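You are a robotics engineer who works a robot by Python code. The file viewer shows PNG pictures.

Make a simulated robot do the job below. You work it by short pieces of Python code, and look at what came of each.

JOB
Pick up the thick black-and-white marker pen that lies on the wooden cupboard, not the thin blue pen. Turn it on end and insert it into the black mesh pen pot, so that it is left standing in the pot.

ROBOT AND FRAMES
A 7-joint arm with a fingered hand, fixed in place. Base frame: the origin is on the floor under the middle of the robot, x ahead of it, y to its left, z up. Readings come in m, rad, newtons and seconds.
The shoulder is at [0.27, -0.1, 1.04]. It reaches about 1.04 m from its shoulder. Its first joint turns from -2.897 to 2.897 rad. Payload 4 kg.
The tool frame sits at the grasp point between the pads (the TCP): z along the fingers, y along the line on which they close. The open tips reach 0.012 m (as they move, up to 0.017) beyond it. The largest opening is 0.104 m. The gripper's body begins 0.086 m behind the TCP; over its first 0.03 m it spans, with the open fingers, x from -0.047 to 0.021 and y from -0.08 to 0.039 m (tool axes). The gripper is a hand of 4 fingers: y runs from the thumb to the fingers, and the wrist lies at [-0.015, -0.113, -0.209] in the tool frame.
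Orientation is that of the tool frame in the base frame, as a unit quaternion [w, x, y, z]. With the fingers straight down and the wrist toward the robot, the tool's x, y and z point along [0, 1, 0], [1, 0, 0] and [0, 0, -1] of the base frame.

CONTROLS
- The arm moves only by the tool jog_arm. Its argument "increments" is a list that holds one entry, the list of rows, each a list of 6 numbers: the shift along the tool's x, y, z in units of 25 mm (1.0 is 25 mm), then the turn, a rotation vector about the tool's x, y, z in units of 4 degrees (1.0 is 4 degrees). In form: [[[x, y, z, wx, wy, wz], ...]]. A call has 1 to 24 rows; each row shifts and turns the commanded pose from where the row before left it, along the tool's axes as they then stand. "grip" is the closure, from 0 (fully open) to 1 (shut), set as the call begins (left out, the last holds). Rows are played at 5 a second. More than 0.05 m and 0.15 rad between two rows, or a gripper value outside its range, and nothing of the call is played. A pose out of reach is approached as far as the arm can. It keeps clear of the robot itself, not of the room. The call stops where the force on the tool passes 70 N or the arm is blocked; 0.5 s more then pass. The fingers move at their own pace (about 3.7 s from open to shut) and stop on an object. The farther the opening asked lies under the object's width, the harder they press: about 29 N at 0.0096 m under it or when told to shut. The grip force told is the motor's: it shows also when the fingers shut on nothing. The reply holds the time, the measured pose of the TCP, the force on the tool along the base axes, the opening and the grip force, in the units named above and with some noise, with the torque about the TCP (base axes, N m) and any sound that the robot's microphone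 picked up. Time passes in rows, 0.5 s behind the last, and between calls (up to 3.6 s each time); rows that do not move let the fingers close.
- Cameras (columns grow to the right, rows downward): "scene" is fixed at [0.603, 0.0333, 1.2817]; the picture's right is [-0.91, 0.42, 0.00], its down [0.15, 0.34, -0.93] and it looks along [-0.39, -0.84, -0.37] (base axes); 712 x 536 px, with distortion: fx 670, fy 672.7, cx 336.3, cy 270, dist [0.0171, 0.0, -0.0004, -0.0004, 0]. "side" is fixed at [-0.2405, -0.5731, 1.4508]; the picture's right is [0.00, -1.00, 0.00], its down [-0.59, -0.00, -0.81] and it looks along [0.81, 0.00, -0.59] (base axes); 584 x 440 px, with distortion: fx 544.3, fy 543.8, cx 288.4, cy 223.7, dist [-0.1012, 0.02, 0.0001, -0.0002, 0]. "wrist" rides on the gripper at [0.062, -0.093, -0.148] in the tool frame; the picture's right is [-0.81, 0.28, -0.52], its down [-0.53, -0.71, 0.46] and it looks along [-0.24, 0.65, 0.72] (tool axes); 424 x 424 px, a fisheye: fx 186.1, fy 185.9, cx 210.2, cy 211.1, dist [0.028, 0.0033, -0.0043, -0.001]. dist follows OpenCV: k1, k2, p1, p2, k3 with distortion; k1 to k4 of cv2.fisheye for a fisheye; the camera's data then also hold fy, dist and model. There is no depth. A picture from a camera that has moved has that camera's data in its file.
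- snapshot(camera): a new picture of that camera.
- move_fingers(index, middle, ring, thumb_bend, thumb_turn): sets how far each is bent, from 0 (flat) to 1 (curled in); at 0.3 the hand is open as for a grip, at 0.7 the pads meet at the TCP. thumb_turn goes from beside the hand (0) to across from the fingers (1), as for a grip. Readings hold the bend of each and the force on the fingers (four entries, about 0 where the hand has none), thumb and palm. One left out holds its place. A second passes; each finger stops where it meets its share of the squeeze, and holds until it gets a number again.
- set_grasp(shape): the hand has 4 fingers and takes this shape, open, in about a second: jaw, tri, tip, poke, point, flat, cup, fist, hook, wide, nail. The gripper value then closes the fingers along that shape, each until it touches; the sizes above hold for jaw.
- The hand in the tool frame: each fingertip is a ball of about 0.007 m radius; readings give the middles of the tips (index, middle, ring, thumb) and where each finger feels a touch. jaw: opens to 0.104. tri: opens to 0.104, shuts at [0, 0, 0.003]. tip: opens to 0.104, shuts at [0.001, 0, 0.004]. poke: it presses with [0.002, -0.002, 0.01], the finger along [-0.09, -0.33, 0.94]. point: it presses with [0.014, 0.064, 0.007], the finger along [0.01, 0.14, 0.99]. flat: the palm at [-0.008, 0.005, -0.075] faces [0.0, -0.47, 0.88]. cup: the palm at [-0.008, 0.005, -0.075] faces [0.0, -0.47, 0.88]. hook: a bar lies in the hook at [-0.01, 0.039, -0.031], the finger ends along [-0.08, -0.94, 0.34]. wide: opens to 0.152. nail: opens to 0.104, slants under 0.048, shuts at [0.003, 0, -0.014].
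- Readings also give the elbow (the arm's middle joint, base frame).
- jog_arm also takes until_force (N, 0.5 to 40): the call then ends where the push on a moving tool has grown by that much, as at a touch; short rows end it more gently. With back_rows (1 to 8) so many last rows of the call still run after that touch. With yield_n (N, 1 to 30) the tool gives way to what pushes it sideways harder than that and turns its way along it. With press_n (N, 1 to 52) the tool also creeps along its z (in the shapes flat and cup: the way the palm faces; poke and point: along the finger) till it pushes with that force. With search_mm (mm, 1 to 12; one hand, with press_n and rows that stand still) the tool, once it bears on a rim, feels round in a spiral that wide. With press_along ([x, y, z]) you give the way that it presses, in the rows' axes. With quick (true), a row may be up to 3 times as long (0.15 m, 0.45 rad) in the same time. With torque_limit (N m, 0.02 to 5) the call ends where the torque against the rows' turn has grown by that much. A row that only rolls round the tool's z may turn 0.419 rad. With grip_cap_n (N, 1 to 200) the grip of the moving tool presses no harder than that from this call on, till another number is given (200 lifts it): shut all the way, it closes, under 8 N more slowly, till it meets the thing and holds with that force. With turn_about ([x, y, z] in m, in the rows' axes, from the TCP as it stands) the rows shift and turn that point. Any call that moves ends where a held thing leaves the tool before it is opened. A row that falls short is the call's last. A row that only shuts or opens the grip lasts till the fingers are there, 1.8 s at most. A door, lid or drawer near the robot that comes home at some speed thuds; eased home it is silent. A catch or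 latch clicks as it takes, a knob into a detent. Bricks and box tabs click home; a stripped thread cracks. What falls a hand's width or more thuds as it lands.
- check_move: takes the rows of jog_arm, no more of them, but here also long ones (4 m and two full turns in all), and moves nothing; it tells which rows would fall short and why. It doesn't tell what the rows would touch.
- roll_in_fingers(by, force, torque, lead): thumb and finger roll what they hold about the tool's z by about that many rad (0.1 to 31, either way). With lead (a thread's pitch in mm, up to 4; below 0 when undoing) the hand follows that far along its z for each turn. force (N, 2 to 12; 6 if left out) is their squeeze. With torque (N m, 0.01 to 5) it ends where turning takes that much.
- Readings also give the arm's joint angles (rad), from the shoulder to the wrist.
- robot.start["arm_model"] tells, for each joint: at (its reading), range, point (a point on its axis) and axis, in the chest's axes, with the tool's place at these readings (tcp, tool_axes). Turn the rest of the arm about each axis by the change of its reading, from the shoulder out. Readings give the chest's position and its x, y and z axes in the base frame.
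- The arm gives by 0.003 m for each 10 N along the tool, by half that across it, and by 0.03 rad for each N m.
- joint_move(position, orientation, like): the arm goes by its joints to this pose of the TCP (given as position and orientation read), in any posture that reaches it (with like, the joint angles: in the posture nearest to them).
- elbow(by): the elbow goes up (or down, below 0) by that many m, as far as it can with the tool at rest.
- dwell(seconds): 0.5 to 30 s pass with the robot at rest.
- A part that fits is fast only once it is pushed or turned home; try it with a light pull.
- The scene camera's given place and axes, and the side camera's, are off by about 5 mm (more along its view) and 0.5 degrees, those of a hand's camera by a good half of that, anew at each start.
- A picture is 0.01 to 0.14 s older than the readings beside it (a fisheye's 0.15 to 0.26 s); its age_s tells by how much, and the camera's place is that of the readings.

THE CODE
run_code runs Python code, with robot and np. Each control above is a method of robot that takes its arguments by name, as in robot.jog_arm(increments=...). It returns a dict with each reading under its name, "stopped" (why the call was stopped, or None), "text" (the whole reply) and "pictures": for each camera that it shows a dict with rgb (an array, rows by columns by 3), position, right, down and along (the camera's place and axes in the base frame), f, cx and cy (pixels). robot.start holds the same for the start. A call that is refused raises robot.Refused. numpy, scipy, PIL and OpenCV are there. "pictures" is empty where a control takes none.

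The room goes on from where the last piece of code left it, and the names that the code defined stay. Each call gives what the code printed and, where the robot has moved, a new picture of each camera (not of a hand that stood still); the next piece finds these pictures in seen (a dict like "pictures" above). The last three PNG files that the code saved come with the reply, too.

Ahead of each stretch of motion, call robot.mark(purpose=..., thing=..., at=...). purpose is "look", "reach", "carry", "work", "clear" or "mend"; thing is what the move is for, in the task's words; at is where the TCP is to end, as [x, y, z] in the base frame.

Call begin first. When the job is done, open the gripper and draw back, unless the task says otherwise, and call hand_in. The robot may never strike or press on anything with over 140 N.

Request:
begin()

```text
The code runs in /workdir/runs/start0.
t: 0.0
position: [0.2196, -0.4831, 1.1355]
orientation: [0.0, 0.707, 0.707, 0.0]
ft_force: [-0.3, -0.1, 0.2]
moment: [-0.02, 0.03, 0.02]
width: 0.1037
grip_force: 0.1
shape: jaw
bend: [0.3, 0.3, 0.3, 0.3, 0.97]
finger forces: [0.1, 0.0, 0.1, 0.0, 0.1, 0.0]
fingertips: [[0.0057, 0.0584, 0.0039], [-0.0109, 0.0591, 0.0037], [-0.028, 0.0588, 0.0005], [0.0001, -0.0596, 0.0021]]
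joint angles: [1.95, 0.068, -0.017, 1.916, 0.593, 1.463, -2.126]
elbow: [0.2438, -0.1628, 1.4622]
chest position: [0.2714, -0.0012, 1.0395]
chest axes: [[1.0, 0.0004, -0.0011], [-0.0004, 1.0, 0.0015], [0.0011, -0.0015, 1.0]]
at 0 s; pictures: scene, wrist, side
```

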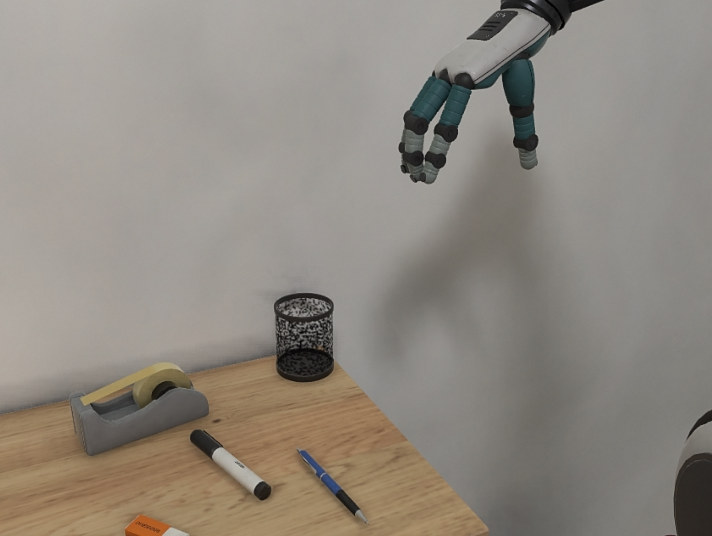

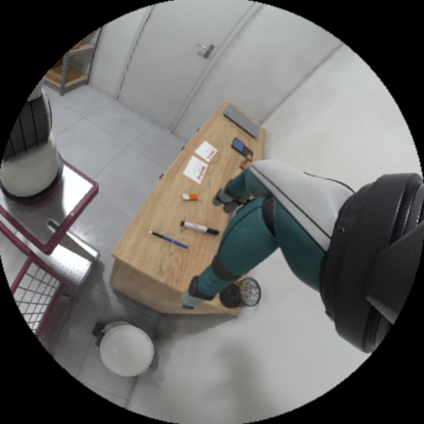

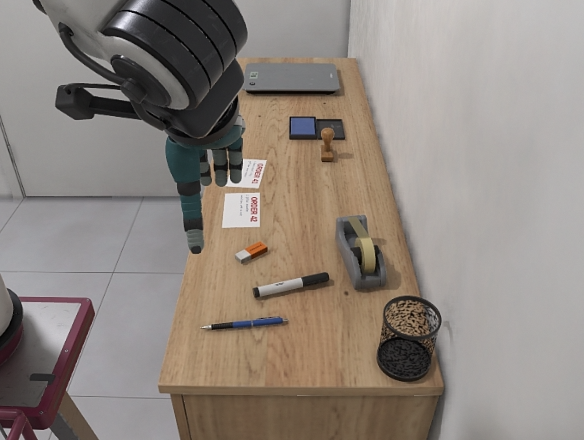

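```python
from PIL import Image
import cv2
st=robot.start
print({k:(v if k!='pictures' else None) for k,v in st.items() if k!='text'})
P=st['pictures']
for k,p in P.items():
    print(k,{a:b for a,b in p.items() if a!='rgb'})
    Image.fromarray(p['rgb']).save(f'{k}0.png')
def crop(p,box,s,name):
    im=Image.fromarray(np.asarray(p['rgb'],dtype=np.uint8)).crop(box)
    im=im.resize((im.width*s,im.height*s),Image.BICUBIC); im.save(name)
crop(P['scene'],(170,280,390,536),4,'a.png')
crop(P['side'],(190,250,460,410),4,'b.png')
crop(P['wrist'],(110,170,280,330),6,'c.png')
```

```text
{'stopped': None, 't': 0.0, 'position': [0.2196, -0.4831, 1.1355], 'orientation': [0.0, 0.707, 0.707, 0.0], 'ft_force': [-0.3, -0.1, 0.2], 'moment': [-0.02, 0.03, 0.02], 'width': 0.1037, 'grip_force': 0.1, 'shape': 'jaw', 'bend': [0.3, 0.3, 0.3, 0.3, 0.97], 'finger forces': [0.1, 0.0, 0.1, 0.0, 0.1, 0.0], 'fingertips': [[0.0057, 0.0584, 0.0039], [-0.0109, 0.0591, 0.0037], [-0.028, 0.0588, 0.0005], [0.0001, -0.0596, 0.0021]], 'joint angles': [1.95, 0.068, -0.017, 1.916, 0.593, 1.463, -2.126], 'elbow': [0.2438, -0.1628, 1.4622], 'chest position': [0.2714, -0.0012, 1.0395], 'chest axes': [[1.0, 0.0004, -0.0011], [-0.0004, 1.0, 0.0015], [0.0011, -0.0015, 1.0]], 'pictures': None, 'arm_model': {'at': [1.94883, 0.06754, -0.0171, 1.91655, 0.59411, 1.46206, -2.12599], 'range': [[-2.86234, 2.86234], [-1.46608, 2.05949], [-2.56563, 2.56563], [0.03491, 2.56563], [-2.86234, 2.86234], [-2.00713, 2.00713], [-3.00197, 3.00197]], 'point': [[-0.001, -0.0986, -0.1429], [-0.0012, -0.0984, 0.0011], [-0.0045, -0.1062, 0.1281], [-0.0276, -0.1613, 0.4215], [-0.0762, -0.2778, 0.41], [-0.1663, -0.4941, 0.3075], [-0.1241, -0.4942, 0.2517]], 'axis': [[0.0011, -0.0015, -1.0], [0.9294, -0.369, 0.0016], [-0.0261, -0.0613, 0.9978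], [0.923, -0.3848, 0.0005], [-0.3524, -0.8457, -0.4008], [0.6782, -0.5259, 0.5133], [0.6028, -0.0014, -0.7979]], 'slides': [False, False, False, False, False, False, False], 'tcp': [-0.0526, -0.4794, 0.0984], 'tool_axes': [[-0.0003, 1.0, -0.002], [1.0, 0.0003, 0.0012], [0.0012, -0.002, -1.0]]}}
scene {'position': array([0.603 , 0.0333, 1.2817]), 'right': array([-0.9083,  0.4184,  0.    ]), 'down': array([ 0.1549,  0.3363, -0.9289]), 'along': array([-0.3886, -0.8437, -0.3702]), 'f': 670.0, 'cx': 336.3, 'cy': 270.0, 'fy': 672.7, 'dist': array([ 0.0171,  0.    , -0.0004, -0.0004,  0.    ]), 'model': 'radial', 'age_s': 0.07}
wrist {'position': array([ 0.1283, -0.4218,  1.2846]), 'right': array([ 0.2751, -0.8109,  0.5165]), 'down': array([-0.7127, -0.5326, -0.4566]), 'along': array([ 0.6453, -0.2425, -0.7244]), 'f': 186.1, 'cx': 210.2, 'cy': 211.1, 'fy': 185.9, 'dist': array([ 0.028 ,  0.0033, -0.0043, -0.001 ]), 'model': 'fisheye', 'age_s': 0.229}
side {'position': array([-0.2405, -0.5731,  1.4508]), 'right': array([ 0.0043, -1.    ,  0.    ]), 'down': array([-0.5914, -0.0025, -0.8064]), 'along': array([ 0.8064,  0.0034, -0.5914]), 'f': 544.3, 'cx': 288.4, 'cy': 223.7, 'fy': 543.8, 'dist': array([-1.012e-01,  2.000e-02,  1.000e-04, -2.000e-04,  0.000e+00]), 'model': 'radial', 'age_s': 0.041}
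at 0 s; pictures: a.png, b.png, c.png
```

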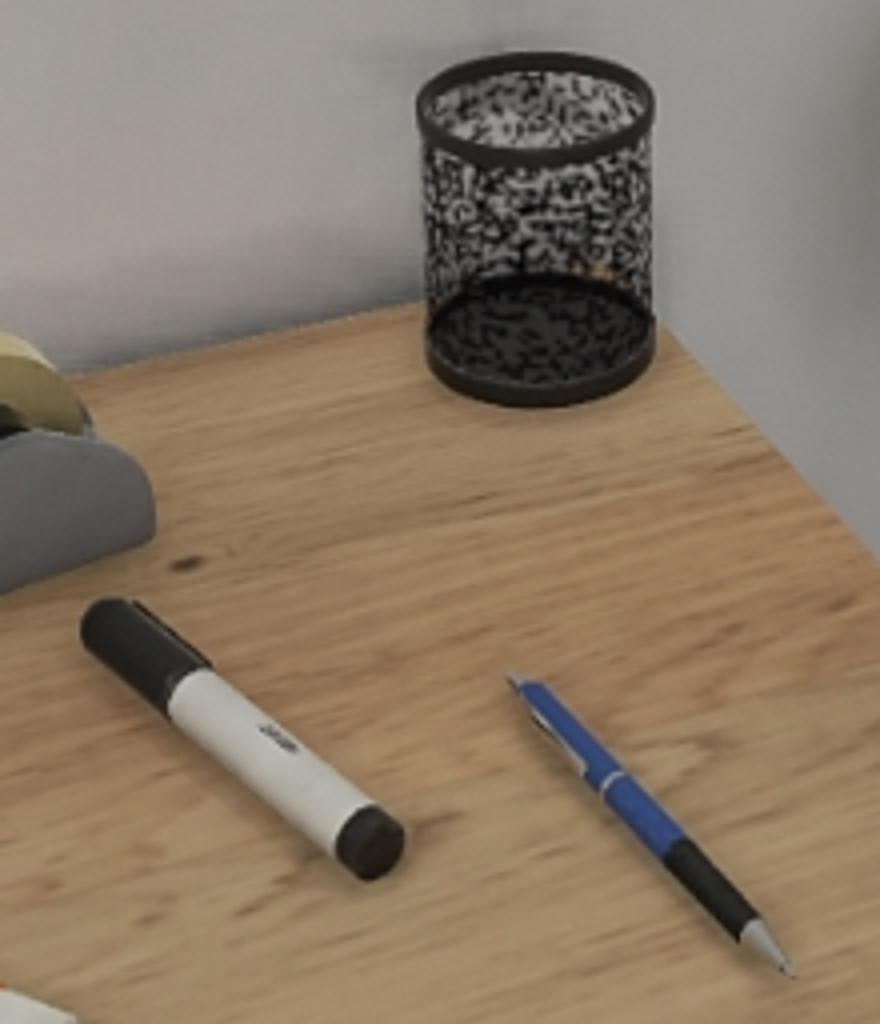

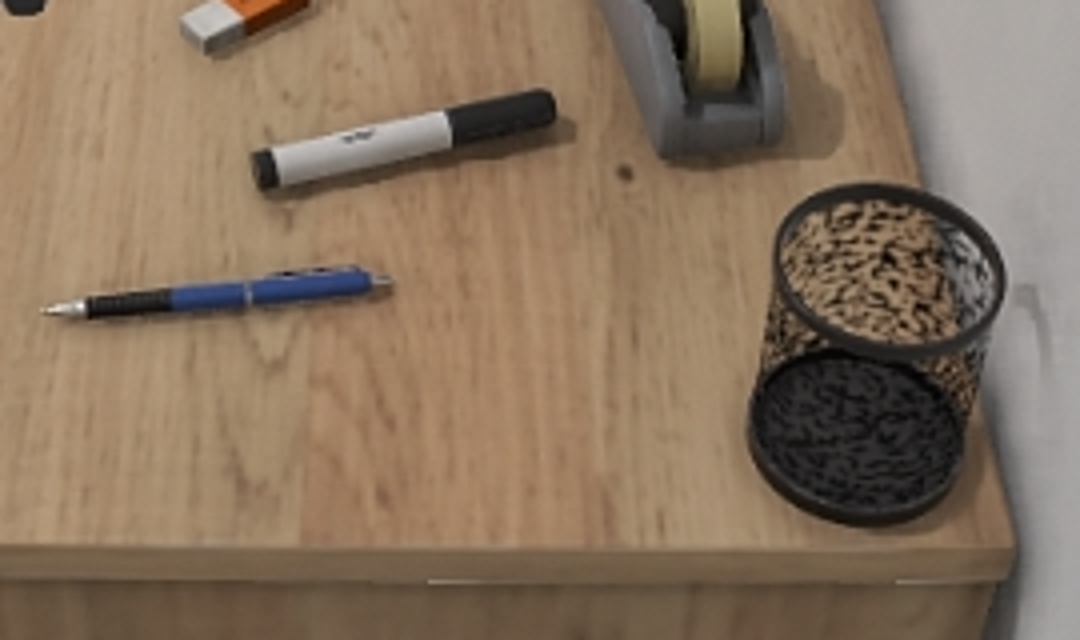

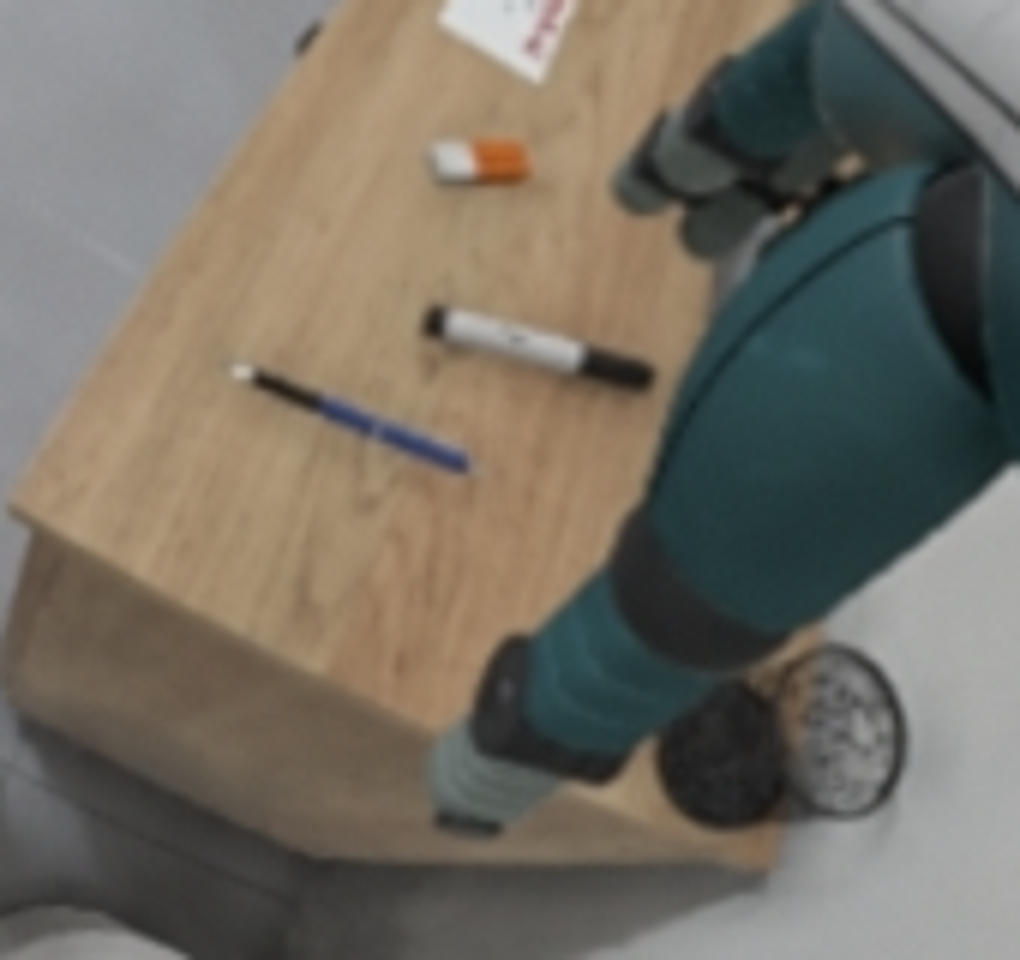

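```python
from scipy.spatial.transform import Rotation as Ro
from scipy.optimize import least_squares
def KK(p): return np.array([[p['f'],0,p['cx']],[0,p['fy'],p['cy']],[0,0,1.]])
def RR(p): return np.array([p['right'],p['down'],p['along']]).T
def ray(p,uv):
    a=np.array([[uv]],float)
    if p['model']=='fisheye': n=cv2.fisheye.undistortPoints(a,KK(p),np.array(p['dist'],float))
    else: n=cv2.undistortPoints(a,KK(p),np.array(p['dist'],float))
    d=RR(p)@np.array([*n[0,0],1]); return np.array(p['position']),d/np.linalg.norm(d)
def proj(p,X):
    X=np.atleast_2d(X).astype(float); c=(X-p['position'])@RR(p)
    if p['model']=='fisheye':
        r=np.hypot(c[:,0],c[:,1]);th=np.arctan2(r,c[:,2]);k=p['dist']
        td=th*(1+k[0]*th**2+k[1]*th**4+k[2]*th**6+k[3]*th**8)
        return np.c_[p['f']*td*c[:,0]/r+p['cx'],p['fy']*td*c[:,1]/r+p['cy']]
    return cv2.projectPoints(c.reshape(-1,1,3),np.zeros(3),np.zeros(3),KK(p),np.array(p['dist'],float))[0][:,0]
def tri(obs):
    A=np.zeros((3,3));b=np.zeros(3);rs=[ray(p,uv) for p,uv in obs]
    for o,d in rs:
        M=np.eye(3)-np.outer(d,d);A+=M;b+=M@o
    X=np.linalg.solve(A,b)
    return X,[round(float(np.linalg.norm(np.cross(X-o,d))),4) for o,d in rs]
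def onz(p,uv,z):
    o,d=ray(p,uv);return o+d*(z-o[2])/d[2]
np.set_printoptions(precision=4,suppress=True,linewidth=150)
A=lambda u,v:(170+u/4-.5,280+v/4-.5)
B=lambda u,v:(190+u/4-.5,250+v/4-.5)
C=lambda u,v:(110+u/6-.5,170+v/6-.5)
F={'knot':(A(185,564),B(626,173),None),
'tip':(A(795,976),B(42,312),C(228,370)),
'button':(A(510,676),B(394,282),C(480,471)),
'ring':(A(613,783),B(248,294),C(378,433)),
'mk_end':(A(376,848),B(256,171),C(425,321)),
'mk_cap':(A(102,619),B(555,106),C(654,377)),
'mk_mid':(A(190,693),B(449,130),C(582,358)),
'cornerback':(None,B(1016,547),C(772,860)),
'cornerfront':(None,(159,386),C(10,508)),
'pottop':(A(535,103),B(889,265),C(841,731)),
'potbot':(A(540,345),B(857,440),C(724,755)),
}
for k,(a,b,c) in F.items():
    obs=[(P[n],u) for n,u in zip(['scene','side','wrist'],(a,b,c)) if u is not None]
    print(k,*tri(obs), *(tri(obs[:2]) if len(obs)>2 else ()))
# fingertips as calibration
def pose(r):
    q=r['orientation'];return np.array(r['position']),Ro.from_quat([q[1],q[2],q[3],q[0]]).as_matrix()
p0,R0=pose(st)
tips=p0+np.array(st['fingertips'])@R0.T
for n in P: print(n,proj(P[n],tips))
crop(P['scene'],(380,0,600,200),4,'a.png')
crop(P['side'],(40,0,280,270),4,'b.png')
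```

```text
knot [ 0.4443 -0.6694  0.8008] [0.0003, 0.0003]
tip [ 0.3584 -0.4292  0.807 ] [0.003, 0.0014, 0.0039] [ 0.3564 -0.4287  0.8061] [0.001, 0.001]
button [ 0.3792 -0.566   0.8069] [0.0026, 0.0053, 0.0065] [ 0.3755 -0.5696  0.8051] [0.0004, 0.0004]
ring [ 0.3703 -0.5095  0.8079] [0.0015, 0.0034, 0.004] [ 0.3679 -0.5115  0.8066] [0.0004, 0.0004]
mk_end [ 0.438  -0.5075  0.8114] [0.0015, 0.0043, 0.0048] [ 0.4359 -0.5108  0.8097] [0.0001, 0.0001]
mk_cap [ 0.4805 -0.6363  0.8126] [0.0033, 0.0056, 0.0074] [ 0.477  -0.6399  0.8098] [0.0007, 0.0007]
mk_mid [ 0.4658 -0.591   0.8125] [0.0025, 0.0052, 0.0068] [ 0.4624 -0.5935  0.8097] [0.0003, 0.0003]
cornerback [ 0.2691 -0.8076  0.7763] [0.0035, 0.0035]
cornerfront [ 0.2577 -0.3784  0.7857] [0.0007, 0.0007]
pottop [ 0.2995 -0.7416  0.8982] [0.0035, 0.0045, 0.0066] [ 0.2951 -0.744   0.8976] [0.0004, 0.0004]
potbot [ 0.2996 -0.7432  0.8044] [0.0042, 0.0046, 0.0075] [ 0.2949 -0.7449  0.8031] [0.0007, 0.0007]
scene [[425.4839 179.1824]
 [415.4241 175.0829]
 [406.5614 167.8356]
 [525.0117 163.713 ]]
wrist [[216.2983 205.0294]
 [227.5048 211.9496]
 [239.8419 218.3261]
 [186.9128 304.2104]]
side [[204.8633 179.525 ]
 [219.6948 179.0433]
 [234.7551 176.7404]
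 [194.5447 243.7225]]
at 0 s; pictures: a.png, b.png
```

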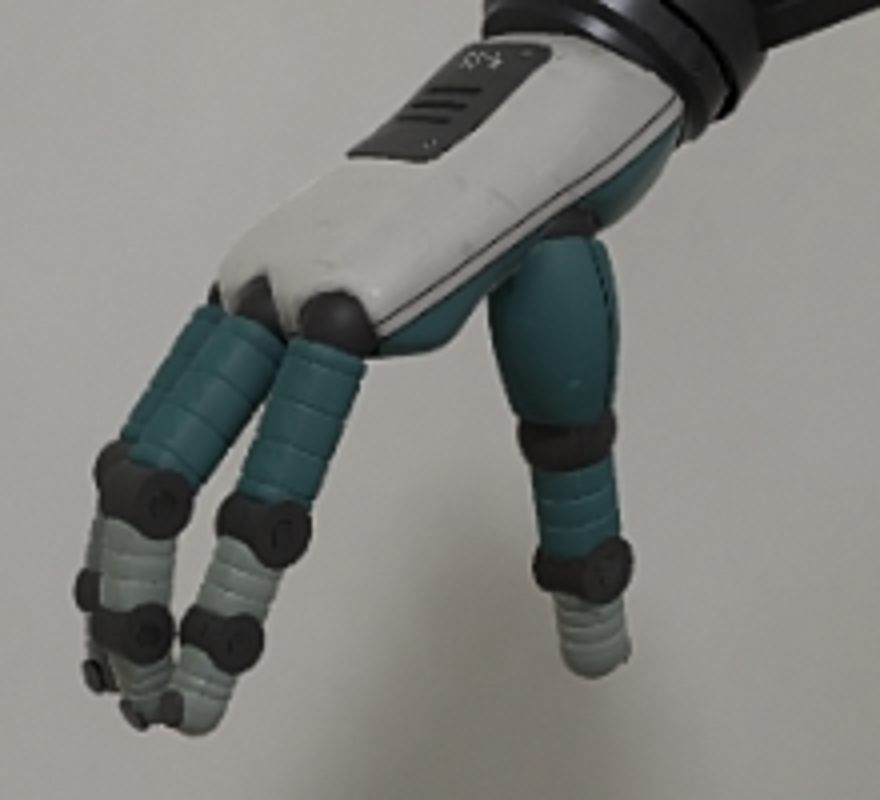

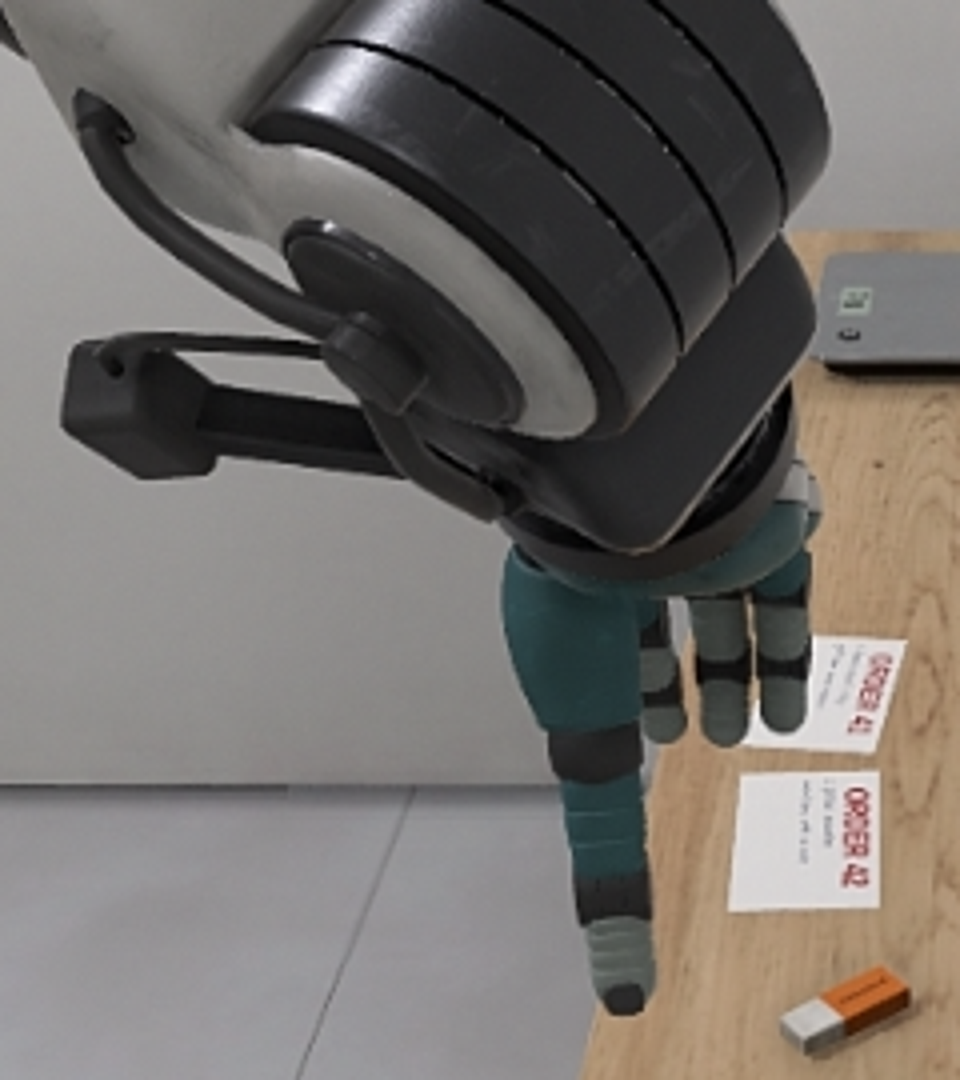

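```python
def snap(cam,n=6):
    ims=[]
    for i in range(n):
        r=robot.snapshot(camera=cam); p=r['pictures'][cam]; ims.append(p['rgb'].astype(float))
    p=dict(p); p['rgb']=np.mean(ims,0); return p
S0={c:snap(c) for c in ['scene','side','wrist']}
def cropg(p,box,s,name,g=0.6):
    a=(np.clip(np.asarray(p['rgb'],float)/255,0,1)**g*255).astype(np.uint8)
    im=Image.fromarray(a).crop(box); im=im.resize((im.width*s,im.height*s),Image.LANCZOS)
    if name: im.save(name)
    return im
cropg(S0['scene'],(180,420,280,510),10,'a.png')
cropg(S0['side'],(245,255,345,310),10,'b.png')
cropg(S0['wrist'],(160,180,270,320),8,'c.png',0.8)
print({a:b for a,b in S0['wrist'].items() if a!='rgb'})
```

```text
{'position': array([ 0.1283, -0.4218,  1.2846]), 'right': array([ 0.2751, -0.8109,  0.5165]), 'down': array([-0.7127, -0.5326, -0.4566]), 'along': array([ 0.6453, -0.2425, -0.7244]), 'f': 186.1, 'cx': 210.2, 'cy': 211.1, 'fy': 185.9, 'dist': array([ 0.028 ,  0.0033, -0.0043, -0.001 ]), 'model': 'fisheye', 'age_s': 0.229}
at 0 s; pictures: a.png, b.png, c.png
```

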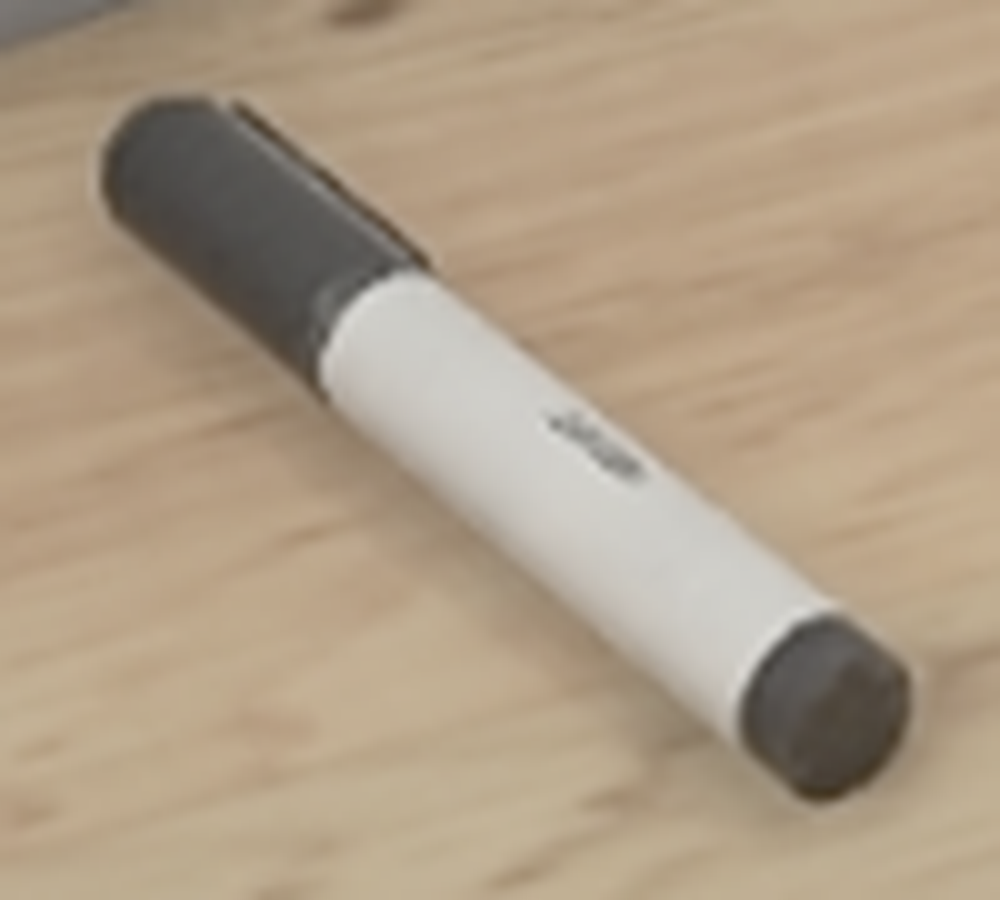

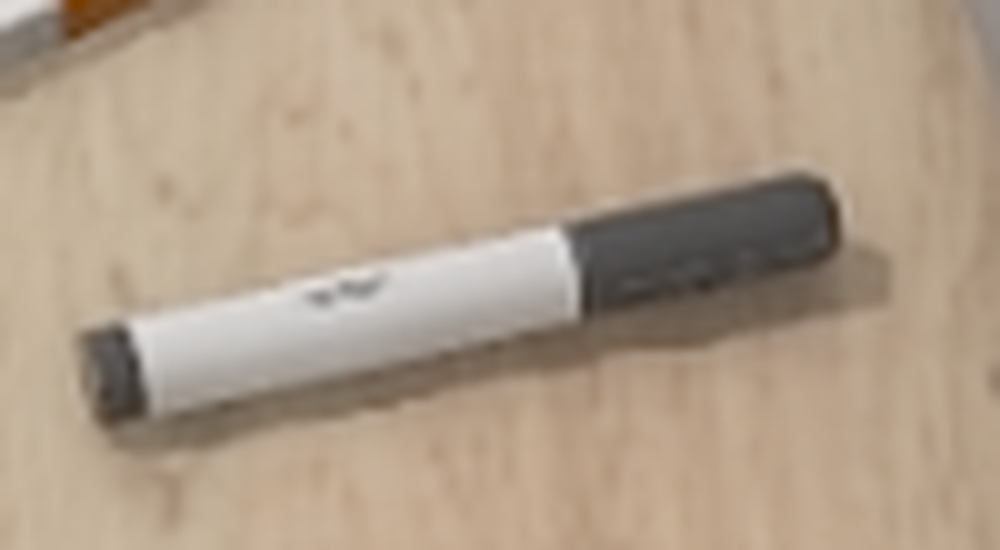

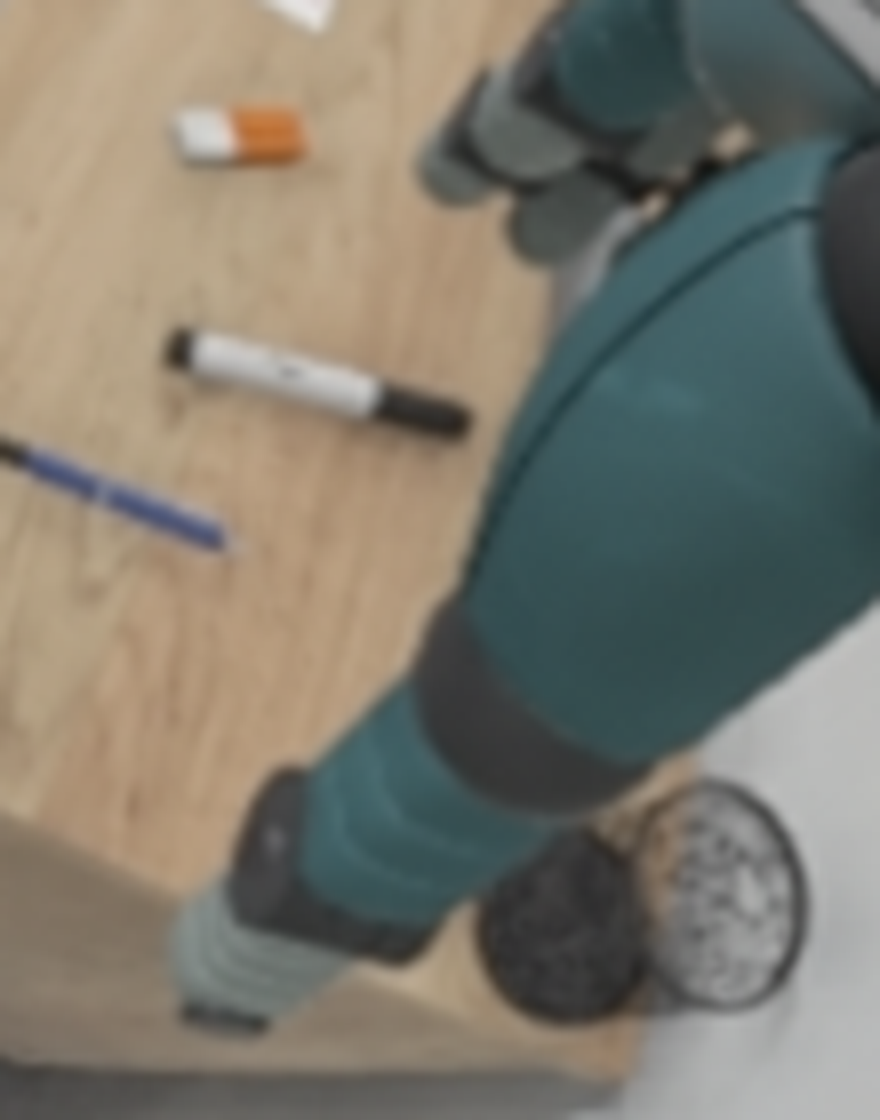

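```python
def corr(p,x):
    q=dict(p);R=RR(p)
    U,_,Vt=np.linalg.svd(R);R=U@Vt
    q['position']=np.array(p['position'])+R@x[:3]
    R2=R@Ro.from_rotvec(x[3:]).as_matrix()
    q['right'],q['down'],q['along']=R2.T
    return q
A2=lambda u,v:(180+u/10-.5,420+v/10-.5)
B2=lambda u,v:(245+u/10-.5,255+v/10-.5)
C2=lambda u,v:(160+u/8-.5,180+v/8-.5)
cams=['scene','side','wrist']
obs=[]  # (name, cam, pic, uv, sigma)
F2=dict(F)
F2['mk_end']=(A2(850,725),B2(90,378),C2(166,348))
F2['text']=(A2(597,447),B2(345,290),C2(287,371))
F2['mk_cap']=(A2(160,152),B2(838,215),C2(472,422))
for k in ['mk_mid','cornerback','cornerfront']: F2.pop(k)
for k,v in F2.items():
    for c,u in zip(cams,v):
        if u is not None: obs.append((k,c,P[c],u,1.2 if k in('potbot','pottop','mk_cap') else 0.6))
known=[(tips[0],'scene',P['scene'],(429.5,176.3),1),(tips[3],'scene',P['scene'],(528,161.3),1),
(tips[0],'side',P['side'],(205.5,180),.8),(tips[1],'side',P['side'],(220.5,180.3),.8),(tips[2],'side',P['side'],(235.5,177),.8),(tips[3],'side',P['side'],(195,245.5),1),
(tips[0],'wrist',P['wrist'],C2(457,168),1),(tips[1],'wrist',P['wrist'],C2(548,228),1),(tips[3],'wrist',P['wrist'],C2(238,968),1.5)]
def BA():
    names=sorted({o[0] for o in obs})
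    X0=np.array([tri([(o[2],o[3]) for o in obs if o[0]==n])[0] for n in names])
    sig={'scene':[.004,.004,.008,.007,.007,.007],'side':[.004,.004,.008,.007,.007,.007],'wrist':[.0025,.0025,.004,.005,.005,.005]}
    def f(x):
        cx={c:x[6*i:6*i+6] for i,c in enumerate(cams)};X=dict(zip(names,x[18:].reshape(-1,3)))
        r=[cx[c]/sig[c] for c in cams]
        for n,c,p,u,s in obs: r.append((proj(corr(p,cx[c]),X[n])[0]-u)/s)
        for Xk,c,p,u,s in known: r.append((proj(corr(p,cx[c]),Xk)[0]-u)/s)
        return np.concatenate(r)
    s=least_squares(f,np.r_[np.zeros(18),X0.ravel()],x_scale=.001)
    cov=np.sqrt(np.diag(np.linalg.inv(s.jac.T@s.jac)))
    cx={c:s.x[6*i:6*i+6] for i,c in enumerate(cams)};X=dict(zip(names,s.x[18:].reshape(-1,3)))
    print(cx,np.round(s.fun,1))
    for i,n in enumerate(names): print(n,X[n],cov[18+3*i:21+3*i])
    return cx,X
CX,XX=BA()
sc,sd=corr(P['scene'],CX['scene']),corr(P['side'],CX['side'])
zt=XX['knot'][2]
for n,u in dict(cb=B(1016,547),cf=(159,386),far=(356,58),d1=B(662,158),d2=B(778,148),d3=(336,238),er=B(207,55),er2=(268,251)).items(): print(n,onz(sd,u,zt))
for n,u in dict(d1=(209,414),d3=(90,455)).items(): print(n,onz(sc,u,zt))
# arm model
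am=st['arm_model'];cp=np.array(st['chest position']);cR=np.array(st['chest axes']).T
def fk(q):
    R=np.eye(3);t=np.zeros(3);pts=[]
    for i in range(7):
        a=np.array(am['axis'][i]);a/=np.linalg.norm(a);pt=np.array(am['point'][i])
        pts.append(cp+cR@(R@pt+t))
        Ri=Ro.from_rotvec(a*(q[i]-am['at'][i])).as_matrix()
        t=R@(pt-Ri@pt)+t;R=R@Ri
    return cp+cR@(R@np.array(am['tcp'])+t),cR@R@np.array(am['tool_axes']).T,np.array(pts)
rng=np.array(am['range'])
def ik(p,R,q0):
    def f(q):
        a,b,_=fk(q);return np.r_[(a-p)*100,Ro.from_matrix(R.T@b).as_rotvec()*30,(q-q0)*.2]
    s=least_squares(f,np.clip(q0,rng[:,0]+1e-3,rng[:,1]-1e-3),bounds=(rng[:,0],rng[:,1]));return s.x,np.linalg.norm(s.fun[:6])
print(fk(st['joint angles']))
```

```text
{'scene': array([-0.0014,  0.0016, -0.001 , -0.0015, -0.0031, -0.0002]), 'side': array([ 0.0002, -0.002 ,  0.0043, -0.0013, -0.0024, -0.0027]), 'wrist': array([-0.0011,  0.0033, -0.001 , -0.0041,  0.0017,  0.0054])} [-0.4  0.4 -0.1 -0.2 -0.4 -0.   0.  -0.5  0.5 -0.2 -0.3 -0.4 -0.4  1.3 -0.2 -0.8  0.3  1.1  0.   0.   0.  -0.  -0.7 -0.6  0.3  1.2 -2.1 -1.6 -0.
  0.2 -0.6 -0.3  1.   1.2  0.8  0.5  0.8 -0.7  0.5 -0.6  0.1  0.1 -0.4  0.1  1.2  0.2 -0.4 -0.3 -0.4  0.2 -0.4  0.8 -0.2 -0.1 -0.1  0.1  0.   0.1
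 -0.3 -0.3 -0.1  0.1 -0.5  0.3  0.1  0.1  0.  -0.1  0.1  0.1 -0.4  0.2  0.5 -0.1  0.1  0.2 -0.  -0.8  0.2  0.5 -0.1 -0.4  0.2  1.  -0.   0.4 -0.6
 -0.5]
button [ 0.3801 -0.5677  0.8035] [0.002  0.0017 0.003 ]
knot [ 0.4489 -0.6678  0.799 ] [0.0026 0.0023 0.0032]
mk_cap [ 0.4814 -0.6376  0.808 ] [0.0029 0.0026 0.0035]
mk_end [ 0.4394 -0.5086  0.8078] [0.0022 0.0016 0.003 ]
potbot [ 0.3002 -0.744   0.8011] [0.0023 0.003  0.0036]
pottop [ 0.3003 -0.7427  0.8956] [0.0021 0.0028 0.0028]
ring [ 0.3721 -0.5104  0.8048] [0.0019 0.0015 0.0029]
text [ 0.4529 -0.5523  0.8163] [0.0023 0.0017 0.003 ]
tip [ 0.3599 -0.4282  0.8036] [0.0018 0.0015 0.0029]
cb [ 0.2522 -0.7954  0.799 ]
cf [ 0.2499 -0.3822  0.799 ]
far [ 1.6354 -0.7968  0.799 ]
d1 [ 0.4584 -0.6842  0.799 ]
d2 [ 0.4649 -0.7358  0.799 ]
d3 [ 0.603  -0.6601  0.799 ]
er [ 0.5257 -0.4811  0.799 ]
er2 [ 0.5618 -0.5289  0.799 ]
d1 [ 0.453  -0.6852  0.799 ]
d3 [ 0.5973 -0.6618  0.799 ]
(array([ 0.2185, -0.4806,  1.1372]), array([[-0.0006,  1.    , -0.0004],
       [ 1.    ,  0.0006,  0.0004],
       [ 0.0004, -0.0004, -1.    ]]), array([[ 0.2703, -0.0996,  0.8965],
       [ 0.2702, -0.0996,  1.0405],
       [ 0.2671, -0.1076,  1.1674],
       [ 0.2442, -0.1633,  1.4608],
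       [ 0.1955, -0.2797,  1.4491],
       [ 0.1051, -0.4958,  1.3464],
       [ 0.1472, -0.4958,  1.2906]]))
at 0 s; pictures: none, as the robot has not moved
```

```python
def rows_between(poses,p,R):
    rows=[]
    for p1,R1 in poses:
        rows.append([*(R.T@(p1-p)/.025),*np.degrees(Ro.from_matrix(R.T@R1).as_rotvec())/4]);p,R=p1,R1
    return [[float(v) for v in r] for r in rows]
def slerp(Ra,Rb,s): return Ra@Ro.from_rotvec(s*Ro.from_matrix(Ra.T@Rb).as_rotvec()).as_matrix()
def rot(ax,deg): return Ro.from_rotvec(np.array(ax,float)*np.radians(deg)).as_matrix()
ax=XX['mk_end']-XX['mk_cap'];ax[2]=0;ax/=np.linalg.norm(ax)
dn=np.array([0,0,-1.])
Rg=np.c_[ax,np.cross(dn,ax),dn];pg=XX['mk_cap']+ax*.026;pg[2]=.813
print(pg,Rg)
q=np.array(st['joint angles'])
def walk(q,pa,Ra,pb,Rb,n=8,pr=2):
    for i in range(1,n+1):
        s=i/n;q,e=ik(pa+(pb-pa)*s,slerp(Ra,Rb,s),q)
        if i%(n//pr)==0: print('  ',q.round(2),round(e,3),'elbow',fk(q)[2][3].round(2),'wrist',fk(q)[2][5].round(2))
    return q
qg=walk(q,p0,R0,pg,Rg)
for sgn,yaw in [(1,0),(1,-20),(1,20),(1,40),(-1,-110),(-1,-140)]:
    Rf=rot([0,0,1],yaw)@Rg@rot([0,1,0],-80*sgn)
    print(sgn,yaw,'x',Rf[:,0],'z',Rf[:,2])
    pa=np.array([.3,-.745,1.04]);pb=np.array([.3,-.745,.915])
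    q1=walk(qg,pg,Rg,pa,Rf);q2=walk(q1,pa,Rf,pb,Rf,4,1)
    r=robot.check_move(increments=[rows_between([(pg,Rg),(pg+[0,0,.1],Rg),(pa,Rf),(pb,Rf)],p0,R0)])
    print(r['text'])
# pot circles
def draw(p,pts,box,s,name,g=.7):
    im=np.array(cropg(p,box,s,None,g))
    for X,col in pts:
        for u in proj(p,X):
            cv2.circle(im,(int((u[0]+.5-box[0])*s),int((u[1]+.5-box[1])*s)),2,col,-1)
    im=Image.fromarray(im)
    if name: im.save(name)
    return im
def circ(c,r,z,n=40):
    t=np.linspace(0,2*np.pi,n,endpoint=False);return np.c_[c[0]+r*np.cos(t),c[1]+r*np.sin(t),np.full(n,z)]
pc=np.array([.3003,-.743])
pts=[(circ(pc,.04,.897),(255,0,0)),(circ(pc,.04,.799),(0,255,0))]
draw(sc,pts,(260,280,350,395),8,'a.png');draw(sd,pts,(365,285,455,395),8,'b.png')
```

```text
[ 0.4733 -0.6129  0.813 ] [[-0.3096  0.9509  0.    ]
 [ 0.9509  0.3096  0.    ]
 [ 0.      0.     -1.    ]]
   [ 1.75  0.37  0.13  1.99  0.69  1.05 -2.21] 0.0 elbow [ 0.24 -0.29  1.42] wrist [ 0.24 -0.58  1.18]
   [ 1.54  0.8   0.2   1.76  0.7   0.82 -2.25] 0.0 elbow [ 0.29 -0.43  1.31] wrist [ 0.37 -0.66  1.02]
1 0 x [-0.0538  0.1651 -0.9848] z [ 0.3049 -0.9364 -0.1736]
   [ 2.27  0.71  0.84  2.    0.9   0.45 -3.  ] 0.004 elbow [ 0.1  -0.35  1.34] wrist [ 0.24 -0.6   1.1 ]
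   [ 2.77  1.35  1.52  1.97  0.13  0.21 -3.  ] 0.001 elbow [-0.1  -0.29  1.13] wrist [ 0.13 -0.59  1.09]
   [ 2.75  1.61  1.41  1.96 -0.15  0.18 -3.  ] 0.0 elbow [-0.11 -0.3   1.02] wrist [ 0.13 -0.59  0.97]
every row is in reach
fingertips at the last pose, as now bent (base frame): [[0.355, -0.728, 0.91], [0.357, -0.731, 0.926], [0.357, -0.73, 0.944], [0.244, -0.764, 0.916]]
1 -20 x [ 0.0059  0.1735 -0.9848] z [-0.0337 -0.9842 -0.1736]
   [ 2.32  0.72  0.96  2.08  1.    0.18 -3.  ] 0.006 elbow [ 0.09 -0.34  1.35] wrist [ 0.27 -0.57  1.1 ]
   [ 2.74  1.34  1.55  2.17  0.2  -0.36 -3.  ] 0.001 elbow [-0.09 -0.3   1.14] wrist [ 0.19 -0.54  1.09]
   [ 2.72  1.59  1.39  2.16 -0.1  -0.39 -3.  ] 0.0 elbow [-0.1  -0.31  1.02] wrist [ 0.19 -0.54  0.97]
every row is in reach
fingertips at the last pose, as now bent (base frame): [[0.357, -0.748, 0.91], [0.358, -0.752, 0.926], [0.358, -0.751, 0.944], [0.24, -0.744, 0.916]]
1 20 x [-0.107   0.1368 -0.9848] z [ 0.6068 -0.7756 -0.1736]
   [ 2.21  0.74  0.74  1.89  0.8   0.7  -3.  ] 0.003 elbow [ 0.11 -0.36  1.33] wrist [ 0.22 -0.63  1.09]
   [ 2.69  1.39  1.51  1.71  0.05  0.74 -3.  ] 0.001 elbow [-0.09 -0.32  1.11] wrist [ 0.09 -0.65  1.09]
   [ 2.68  1.66  1.48  1.7  -0.21  0.72 -3.  ] 0.0 elbow [-0.09 -0.32  1.  ] wrist [ 0.09 -0.65  0.97]
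every row is in reach
fingertips at the last pose, as now bent (base frame): [[0.346, -0.709, 0.91], [0.349, -0.712, 0.926], [0.349, -0.711, 0.944], [0.254, -0.782, 0.916]]
1 40 x [-0.1473  0.0919 -0.9848] z [ 0.8355 -0.5213 -0.1736]
   [ 2.15  0.79  0.66  1.77  0.72  0.93 -3.  ] 0.002 elbow [ 0.11 -0.38  1.32] wrist [ 0.21 -0.66  1.08]
   [ 2.53  1.45  1.53  1.39 -0.02  1.24 -3.  ] 0.001 elbow [-0.05 -0.37  1.09] wrist [ 0.07 -0.73  1.09]
   [ 2.53  1.72  1.59  1.38 -0.3   1.25 -3.  ] 0.0 elbow [-0.05 -0.37  0.98] wrist [ 0.07 -0.73  0.97]
every row is in reach
fingertips at the last pose, as now bent (base frame): [[0.332, -0.695, 0.91], [0.336, -0.697, 0.926], [0.335, -0.696, 0.944], [0.27, -0.795, 0.916]]
-1 -110 x [ 0.1735 -0.0059  0.9848] z [ 0.9842 -0.0337 -0.1736]
   [ 1.89  0.85  0.23  1.63  1.14  1.23 -1.71] 0.0 elbow [ 0.17 -0.43  1.29] wrist [ 0.17 -0.7   1.03]
   [ 2.09  0.7   0.26  1.83  1.71  1.11 -1.09] 0.0 elbow [ 0.13 -0.37  1.34] wrist [ 0.1  -0.62  1.06]
   [ 2.08  0.94  0.24  1.79  1.75  1.14 -1.31] 0.0 elbow [ 0.1  -0.42  1.26] wrist [ 0.1  -0.62  0.94]
every row is in reach
fingertips at the last pose, as now bent (base frame): [[0.301, -0.802, 0.921], [0.299, -0.803, 0.904], [0.292, -0.802, 0.888], [0.303, -0.685, 0.916]]
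-1 -140 x [ 0.1473 -0.0919  0.9848] z [ 0.8355 -0.5213 -0.1736]
   [ 2.02  0.81  0.34  1.85  1.44  1.07 -1.98] 0.0 elbow [ 0.14 -0.41  1.3 ] wrist [ 0.17 -0.63  1.  ]
   [ 2.15  0.58  0.46  2.17  2.53  0.93 -1.64] 0.001 elbow [ 0.14 -0.33  1.37] wrist [ 0.18 -0.54  1.06]
   [ 2.1   0.87  0.39  2.13  2.53  1.12 -1.82] 0.0 elbow [ 0.11 -0.41  1.28] wrist [ 0.18 -0.54  0.94]
every row is in reach
fingertips at the last pose, as now bent (base frame): [[0.272, -0.795, 0.921], [0.27, -0.795, 0.904], [0.264, -0.791, 0.888], [0.332, -0.695, 0.916]]
at 0 s; pictures: scene, wrist, side, a.png, b.png
```

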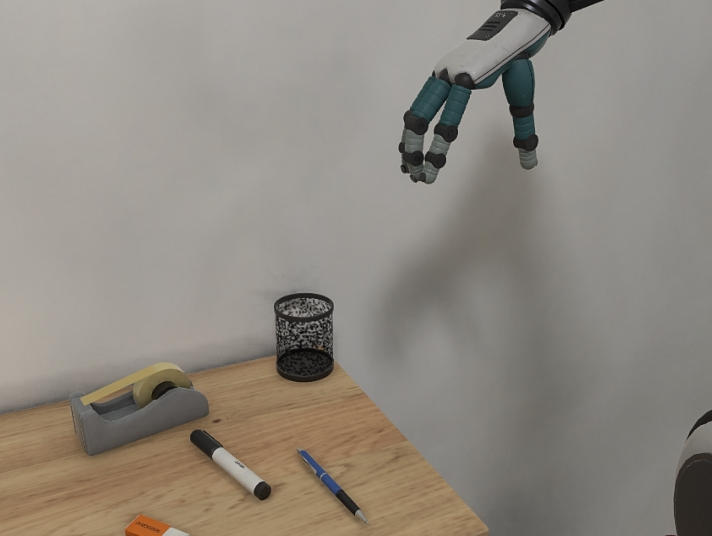

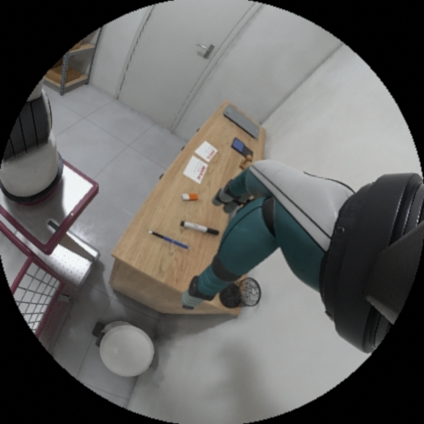

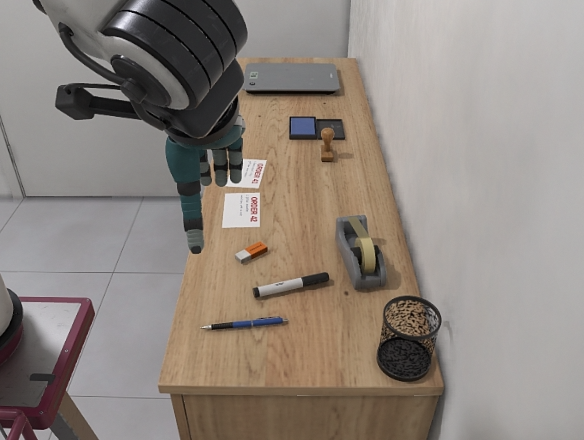

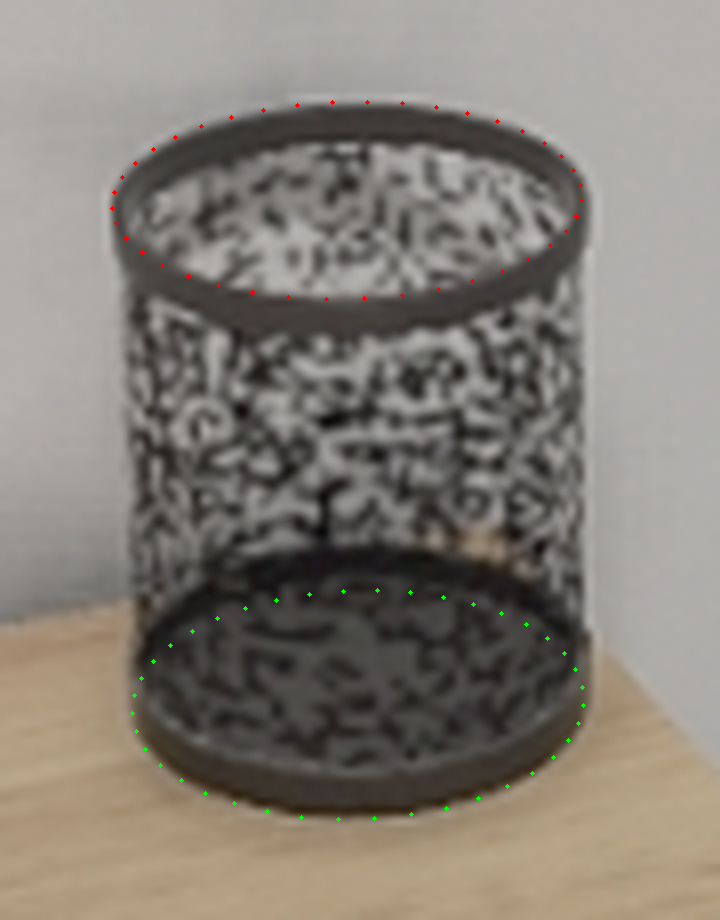

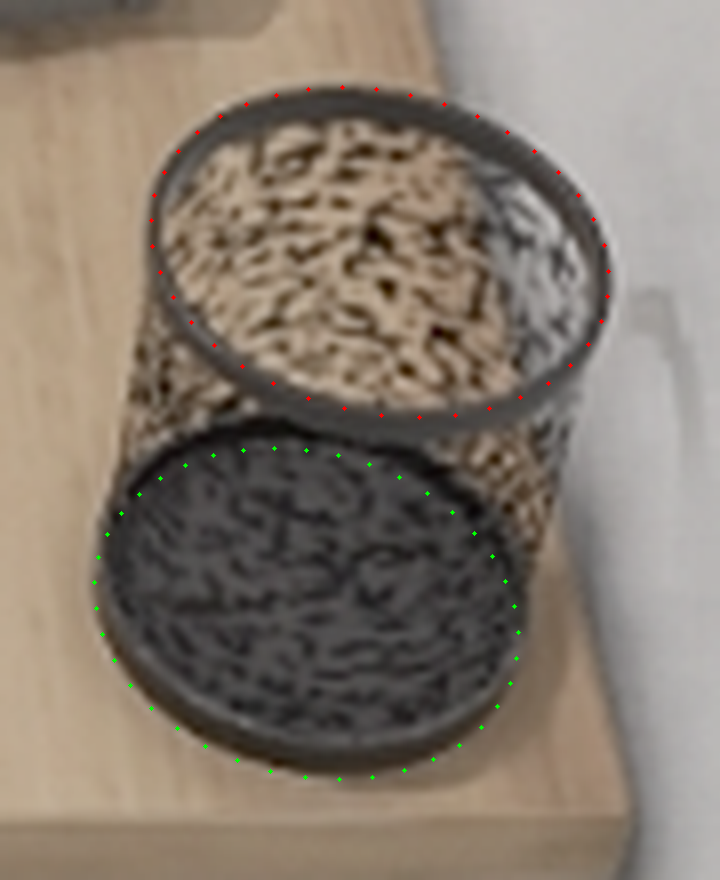

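```python
a_t=5
Rg2=Rg@rot([0,1,0],a_t)
pg=XX['mk_cap']+ax*.024;pg[2]=.817
for yaw in [15,25,35]:
    Rf=rot([0,0,1],yaw)@Rg2@rot([0,1,0],-82)
    pa=np.array([.305,-.748,1.04]);pb=np.array([.305,-.748,.915]);pl=pg+[0,0,.06]
    q=walk(np.array(st['joint angles']),p0,R0,pl,Rg2,pr=1);q=walk(q,pl,Rg2,pa,Rf,12,4);q=walk(q,pa,Rf,pb,Rf,4,1)
    poses=[(pg,Rg2),(pl,Rg2)]+[(pl+(pa-pl)*s,slerp(Rg2,Rf,s)) for s in np.linspace(0,1,15)[1:]]+[(pa+(pb-pa)*s,Rf) for s in np.linspace(0,1,6)[1:]]
    print(yaw,robot.check_move(increments=[rows_between(poses,p0,R0)])['text'])
# cart corner, to be sure of elbow room
print(tri([(sd,(90,300)),(corr(P['wrist'],CX['wrist']),(98,183))]),tri([(sd,(48,425)),(corr(P['wrist'],CX['wrist']),(48,251))]))
```

```text
[ 1.52  0.72  0.19  1.69  0.61  1.   -2.06] 0.0 elbow [ 0.29 -0.41  1.33] wrist [ 0.38 -0.68  1.08]
   [ 1.73  0.62  0.3   1.8   0.75  0.88 -2.48] 0.001 elbow [ 0.24 -0.37  1.36] wrist [ 0.3  -0.65  1.12]
   [ 1.97  0.58  0.44  1.86  0.95  0.85 -2.96] 0.001 elbow [ 0.18 -0.35  1.37] wrist [ 0.23 -0.63  1.13]
   [ 2.54  0.92  1.15  1.85  0.55  0.61 -3.  ] 0.001 elbow [ 0.   -0.33  1.28] wrist [ 0.16 -0.63  1.12]
   [ 2.69  1.31  1.47  1.76  0.14  0.62 -3.  ] 0.001 elbow [-0.08 -0.31  1.15] wrist [ 0.1  -0.64  1.1 ]
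   [ 2.69  1.57  1.42  1.76 -0.13  0.58 -3.  ] 0.0 elbow [-0.09 -0.32  1.03] wrist [ 0.1  -0.64  0.98]
15 every row is in reach
fingertips at the last pose, as now bent (base frame): [[0.354, -0.716, 0.909], [0.357, -0.72, 0.925], [0.357, -0.72, 0.943], [0.256, -0.781, 0.915]]
   [ 1.52  0.72  0.19  1.69  0.61  1.   -2.06] 0.0 elbow [ 0.29 -0.41  1.33] wrist [ 0.38 -0.68  1.08]
   [ 1.74  0.63  0.31  1.78  0.74  0.92 -2.5 ] 0.001 elbow [ 0.23 -0.38  1.36] wrist [ 0.3  -0.66  1.12]
   [ 1.98  0.62  0.43  1.81  0.9   0.95 -2.96] 0.0 elbow [ 0.18 -0.36  1.36] wrist [ 0.22 -0.65  1.13]
   [ 2.5   0.94  1.1   1.76  0.49  0.8  -3.  ] 0.001 elbow [ 0.01 -0.34  1.27] wrist [ 0.15 -0.66  1.12]
   [ 2.63  1.33  1.46  1.62  0.09  0.87 -3.  ] 0.001 elbow [-0.07 -0.34  1.14] wrist [ 0.09 -0.68  1.1 ]
   [ 2.63  1.6   1.45  1.62 -0.17  0.84 -3.  ] 0.0 elbow [-0.08 -0.34  1.02] wrist [ 0.09 -0.68  0.98]
25 every row is in reach
fingertips at the last pose, as now bent (base frame): [[0.348, -0.708, 0.909], [0.352, -0.711, 0.926], [0.352, -0.711, 0.943], [0.262, -0.788, 0.915]]
   [ 1.52  0.72  0.19  1.69  0.61  1.   -2.06] 0.0 elbow [ 0.29 -0.41  1.33] wrist [ 0.38 -0.68  1.08]
   [ 1.75  0.65  0.31  1.75  0.73  0.97 -2.52] 0.0 elbow [ 0.23 -0.39  1.35] wrist [ 0.3  -0.67  1.11]
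   [ 1.98  0.66  0.43  1.74  0.84  1.04 -2.96] 0.0 elbow [ 0.17 -0.37  1.35] wrist [ 0.22 -0.67  1.12]
   [ 2.44  0.98  1.06  1.65  0.45  0.98 -3.  ] 0.001 elbow [ 0.02 -0.36  1.26] wrist [ 0.14 -0.68  1.12]
   [ 2.55  1.37  1.47  1.46  0.05  1.12 -3.  ] 0.001 elbow [-0.05 -0.36  1.12] wrist [ 0.08 -0.72  1.1 ]
   [ 2.56  1.64  1.5   1.46 -0.22  1.1  -3.  ] 0.0 elbow [-0.06 -0.37  1.01] wrist [ 0.08 -0.72  0.98]
35 every row is in reach
fingertips at the last pose, as now bent (base frame): [[0.34, -0.701, 0.909], [0.345, -0.703, 0.926], [0.345, -0.703, 0.943], [0.27, -0.795, 0.915]]
(array([ 0.3823, -0.2475,  0.841 ]), [0.0026, 0.0026]) (array([ 0.1629, -0.2512,  0.8252]), [0.0026, 0.0026])
at 0 s; pictures: scene, wrist, side
```

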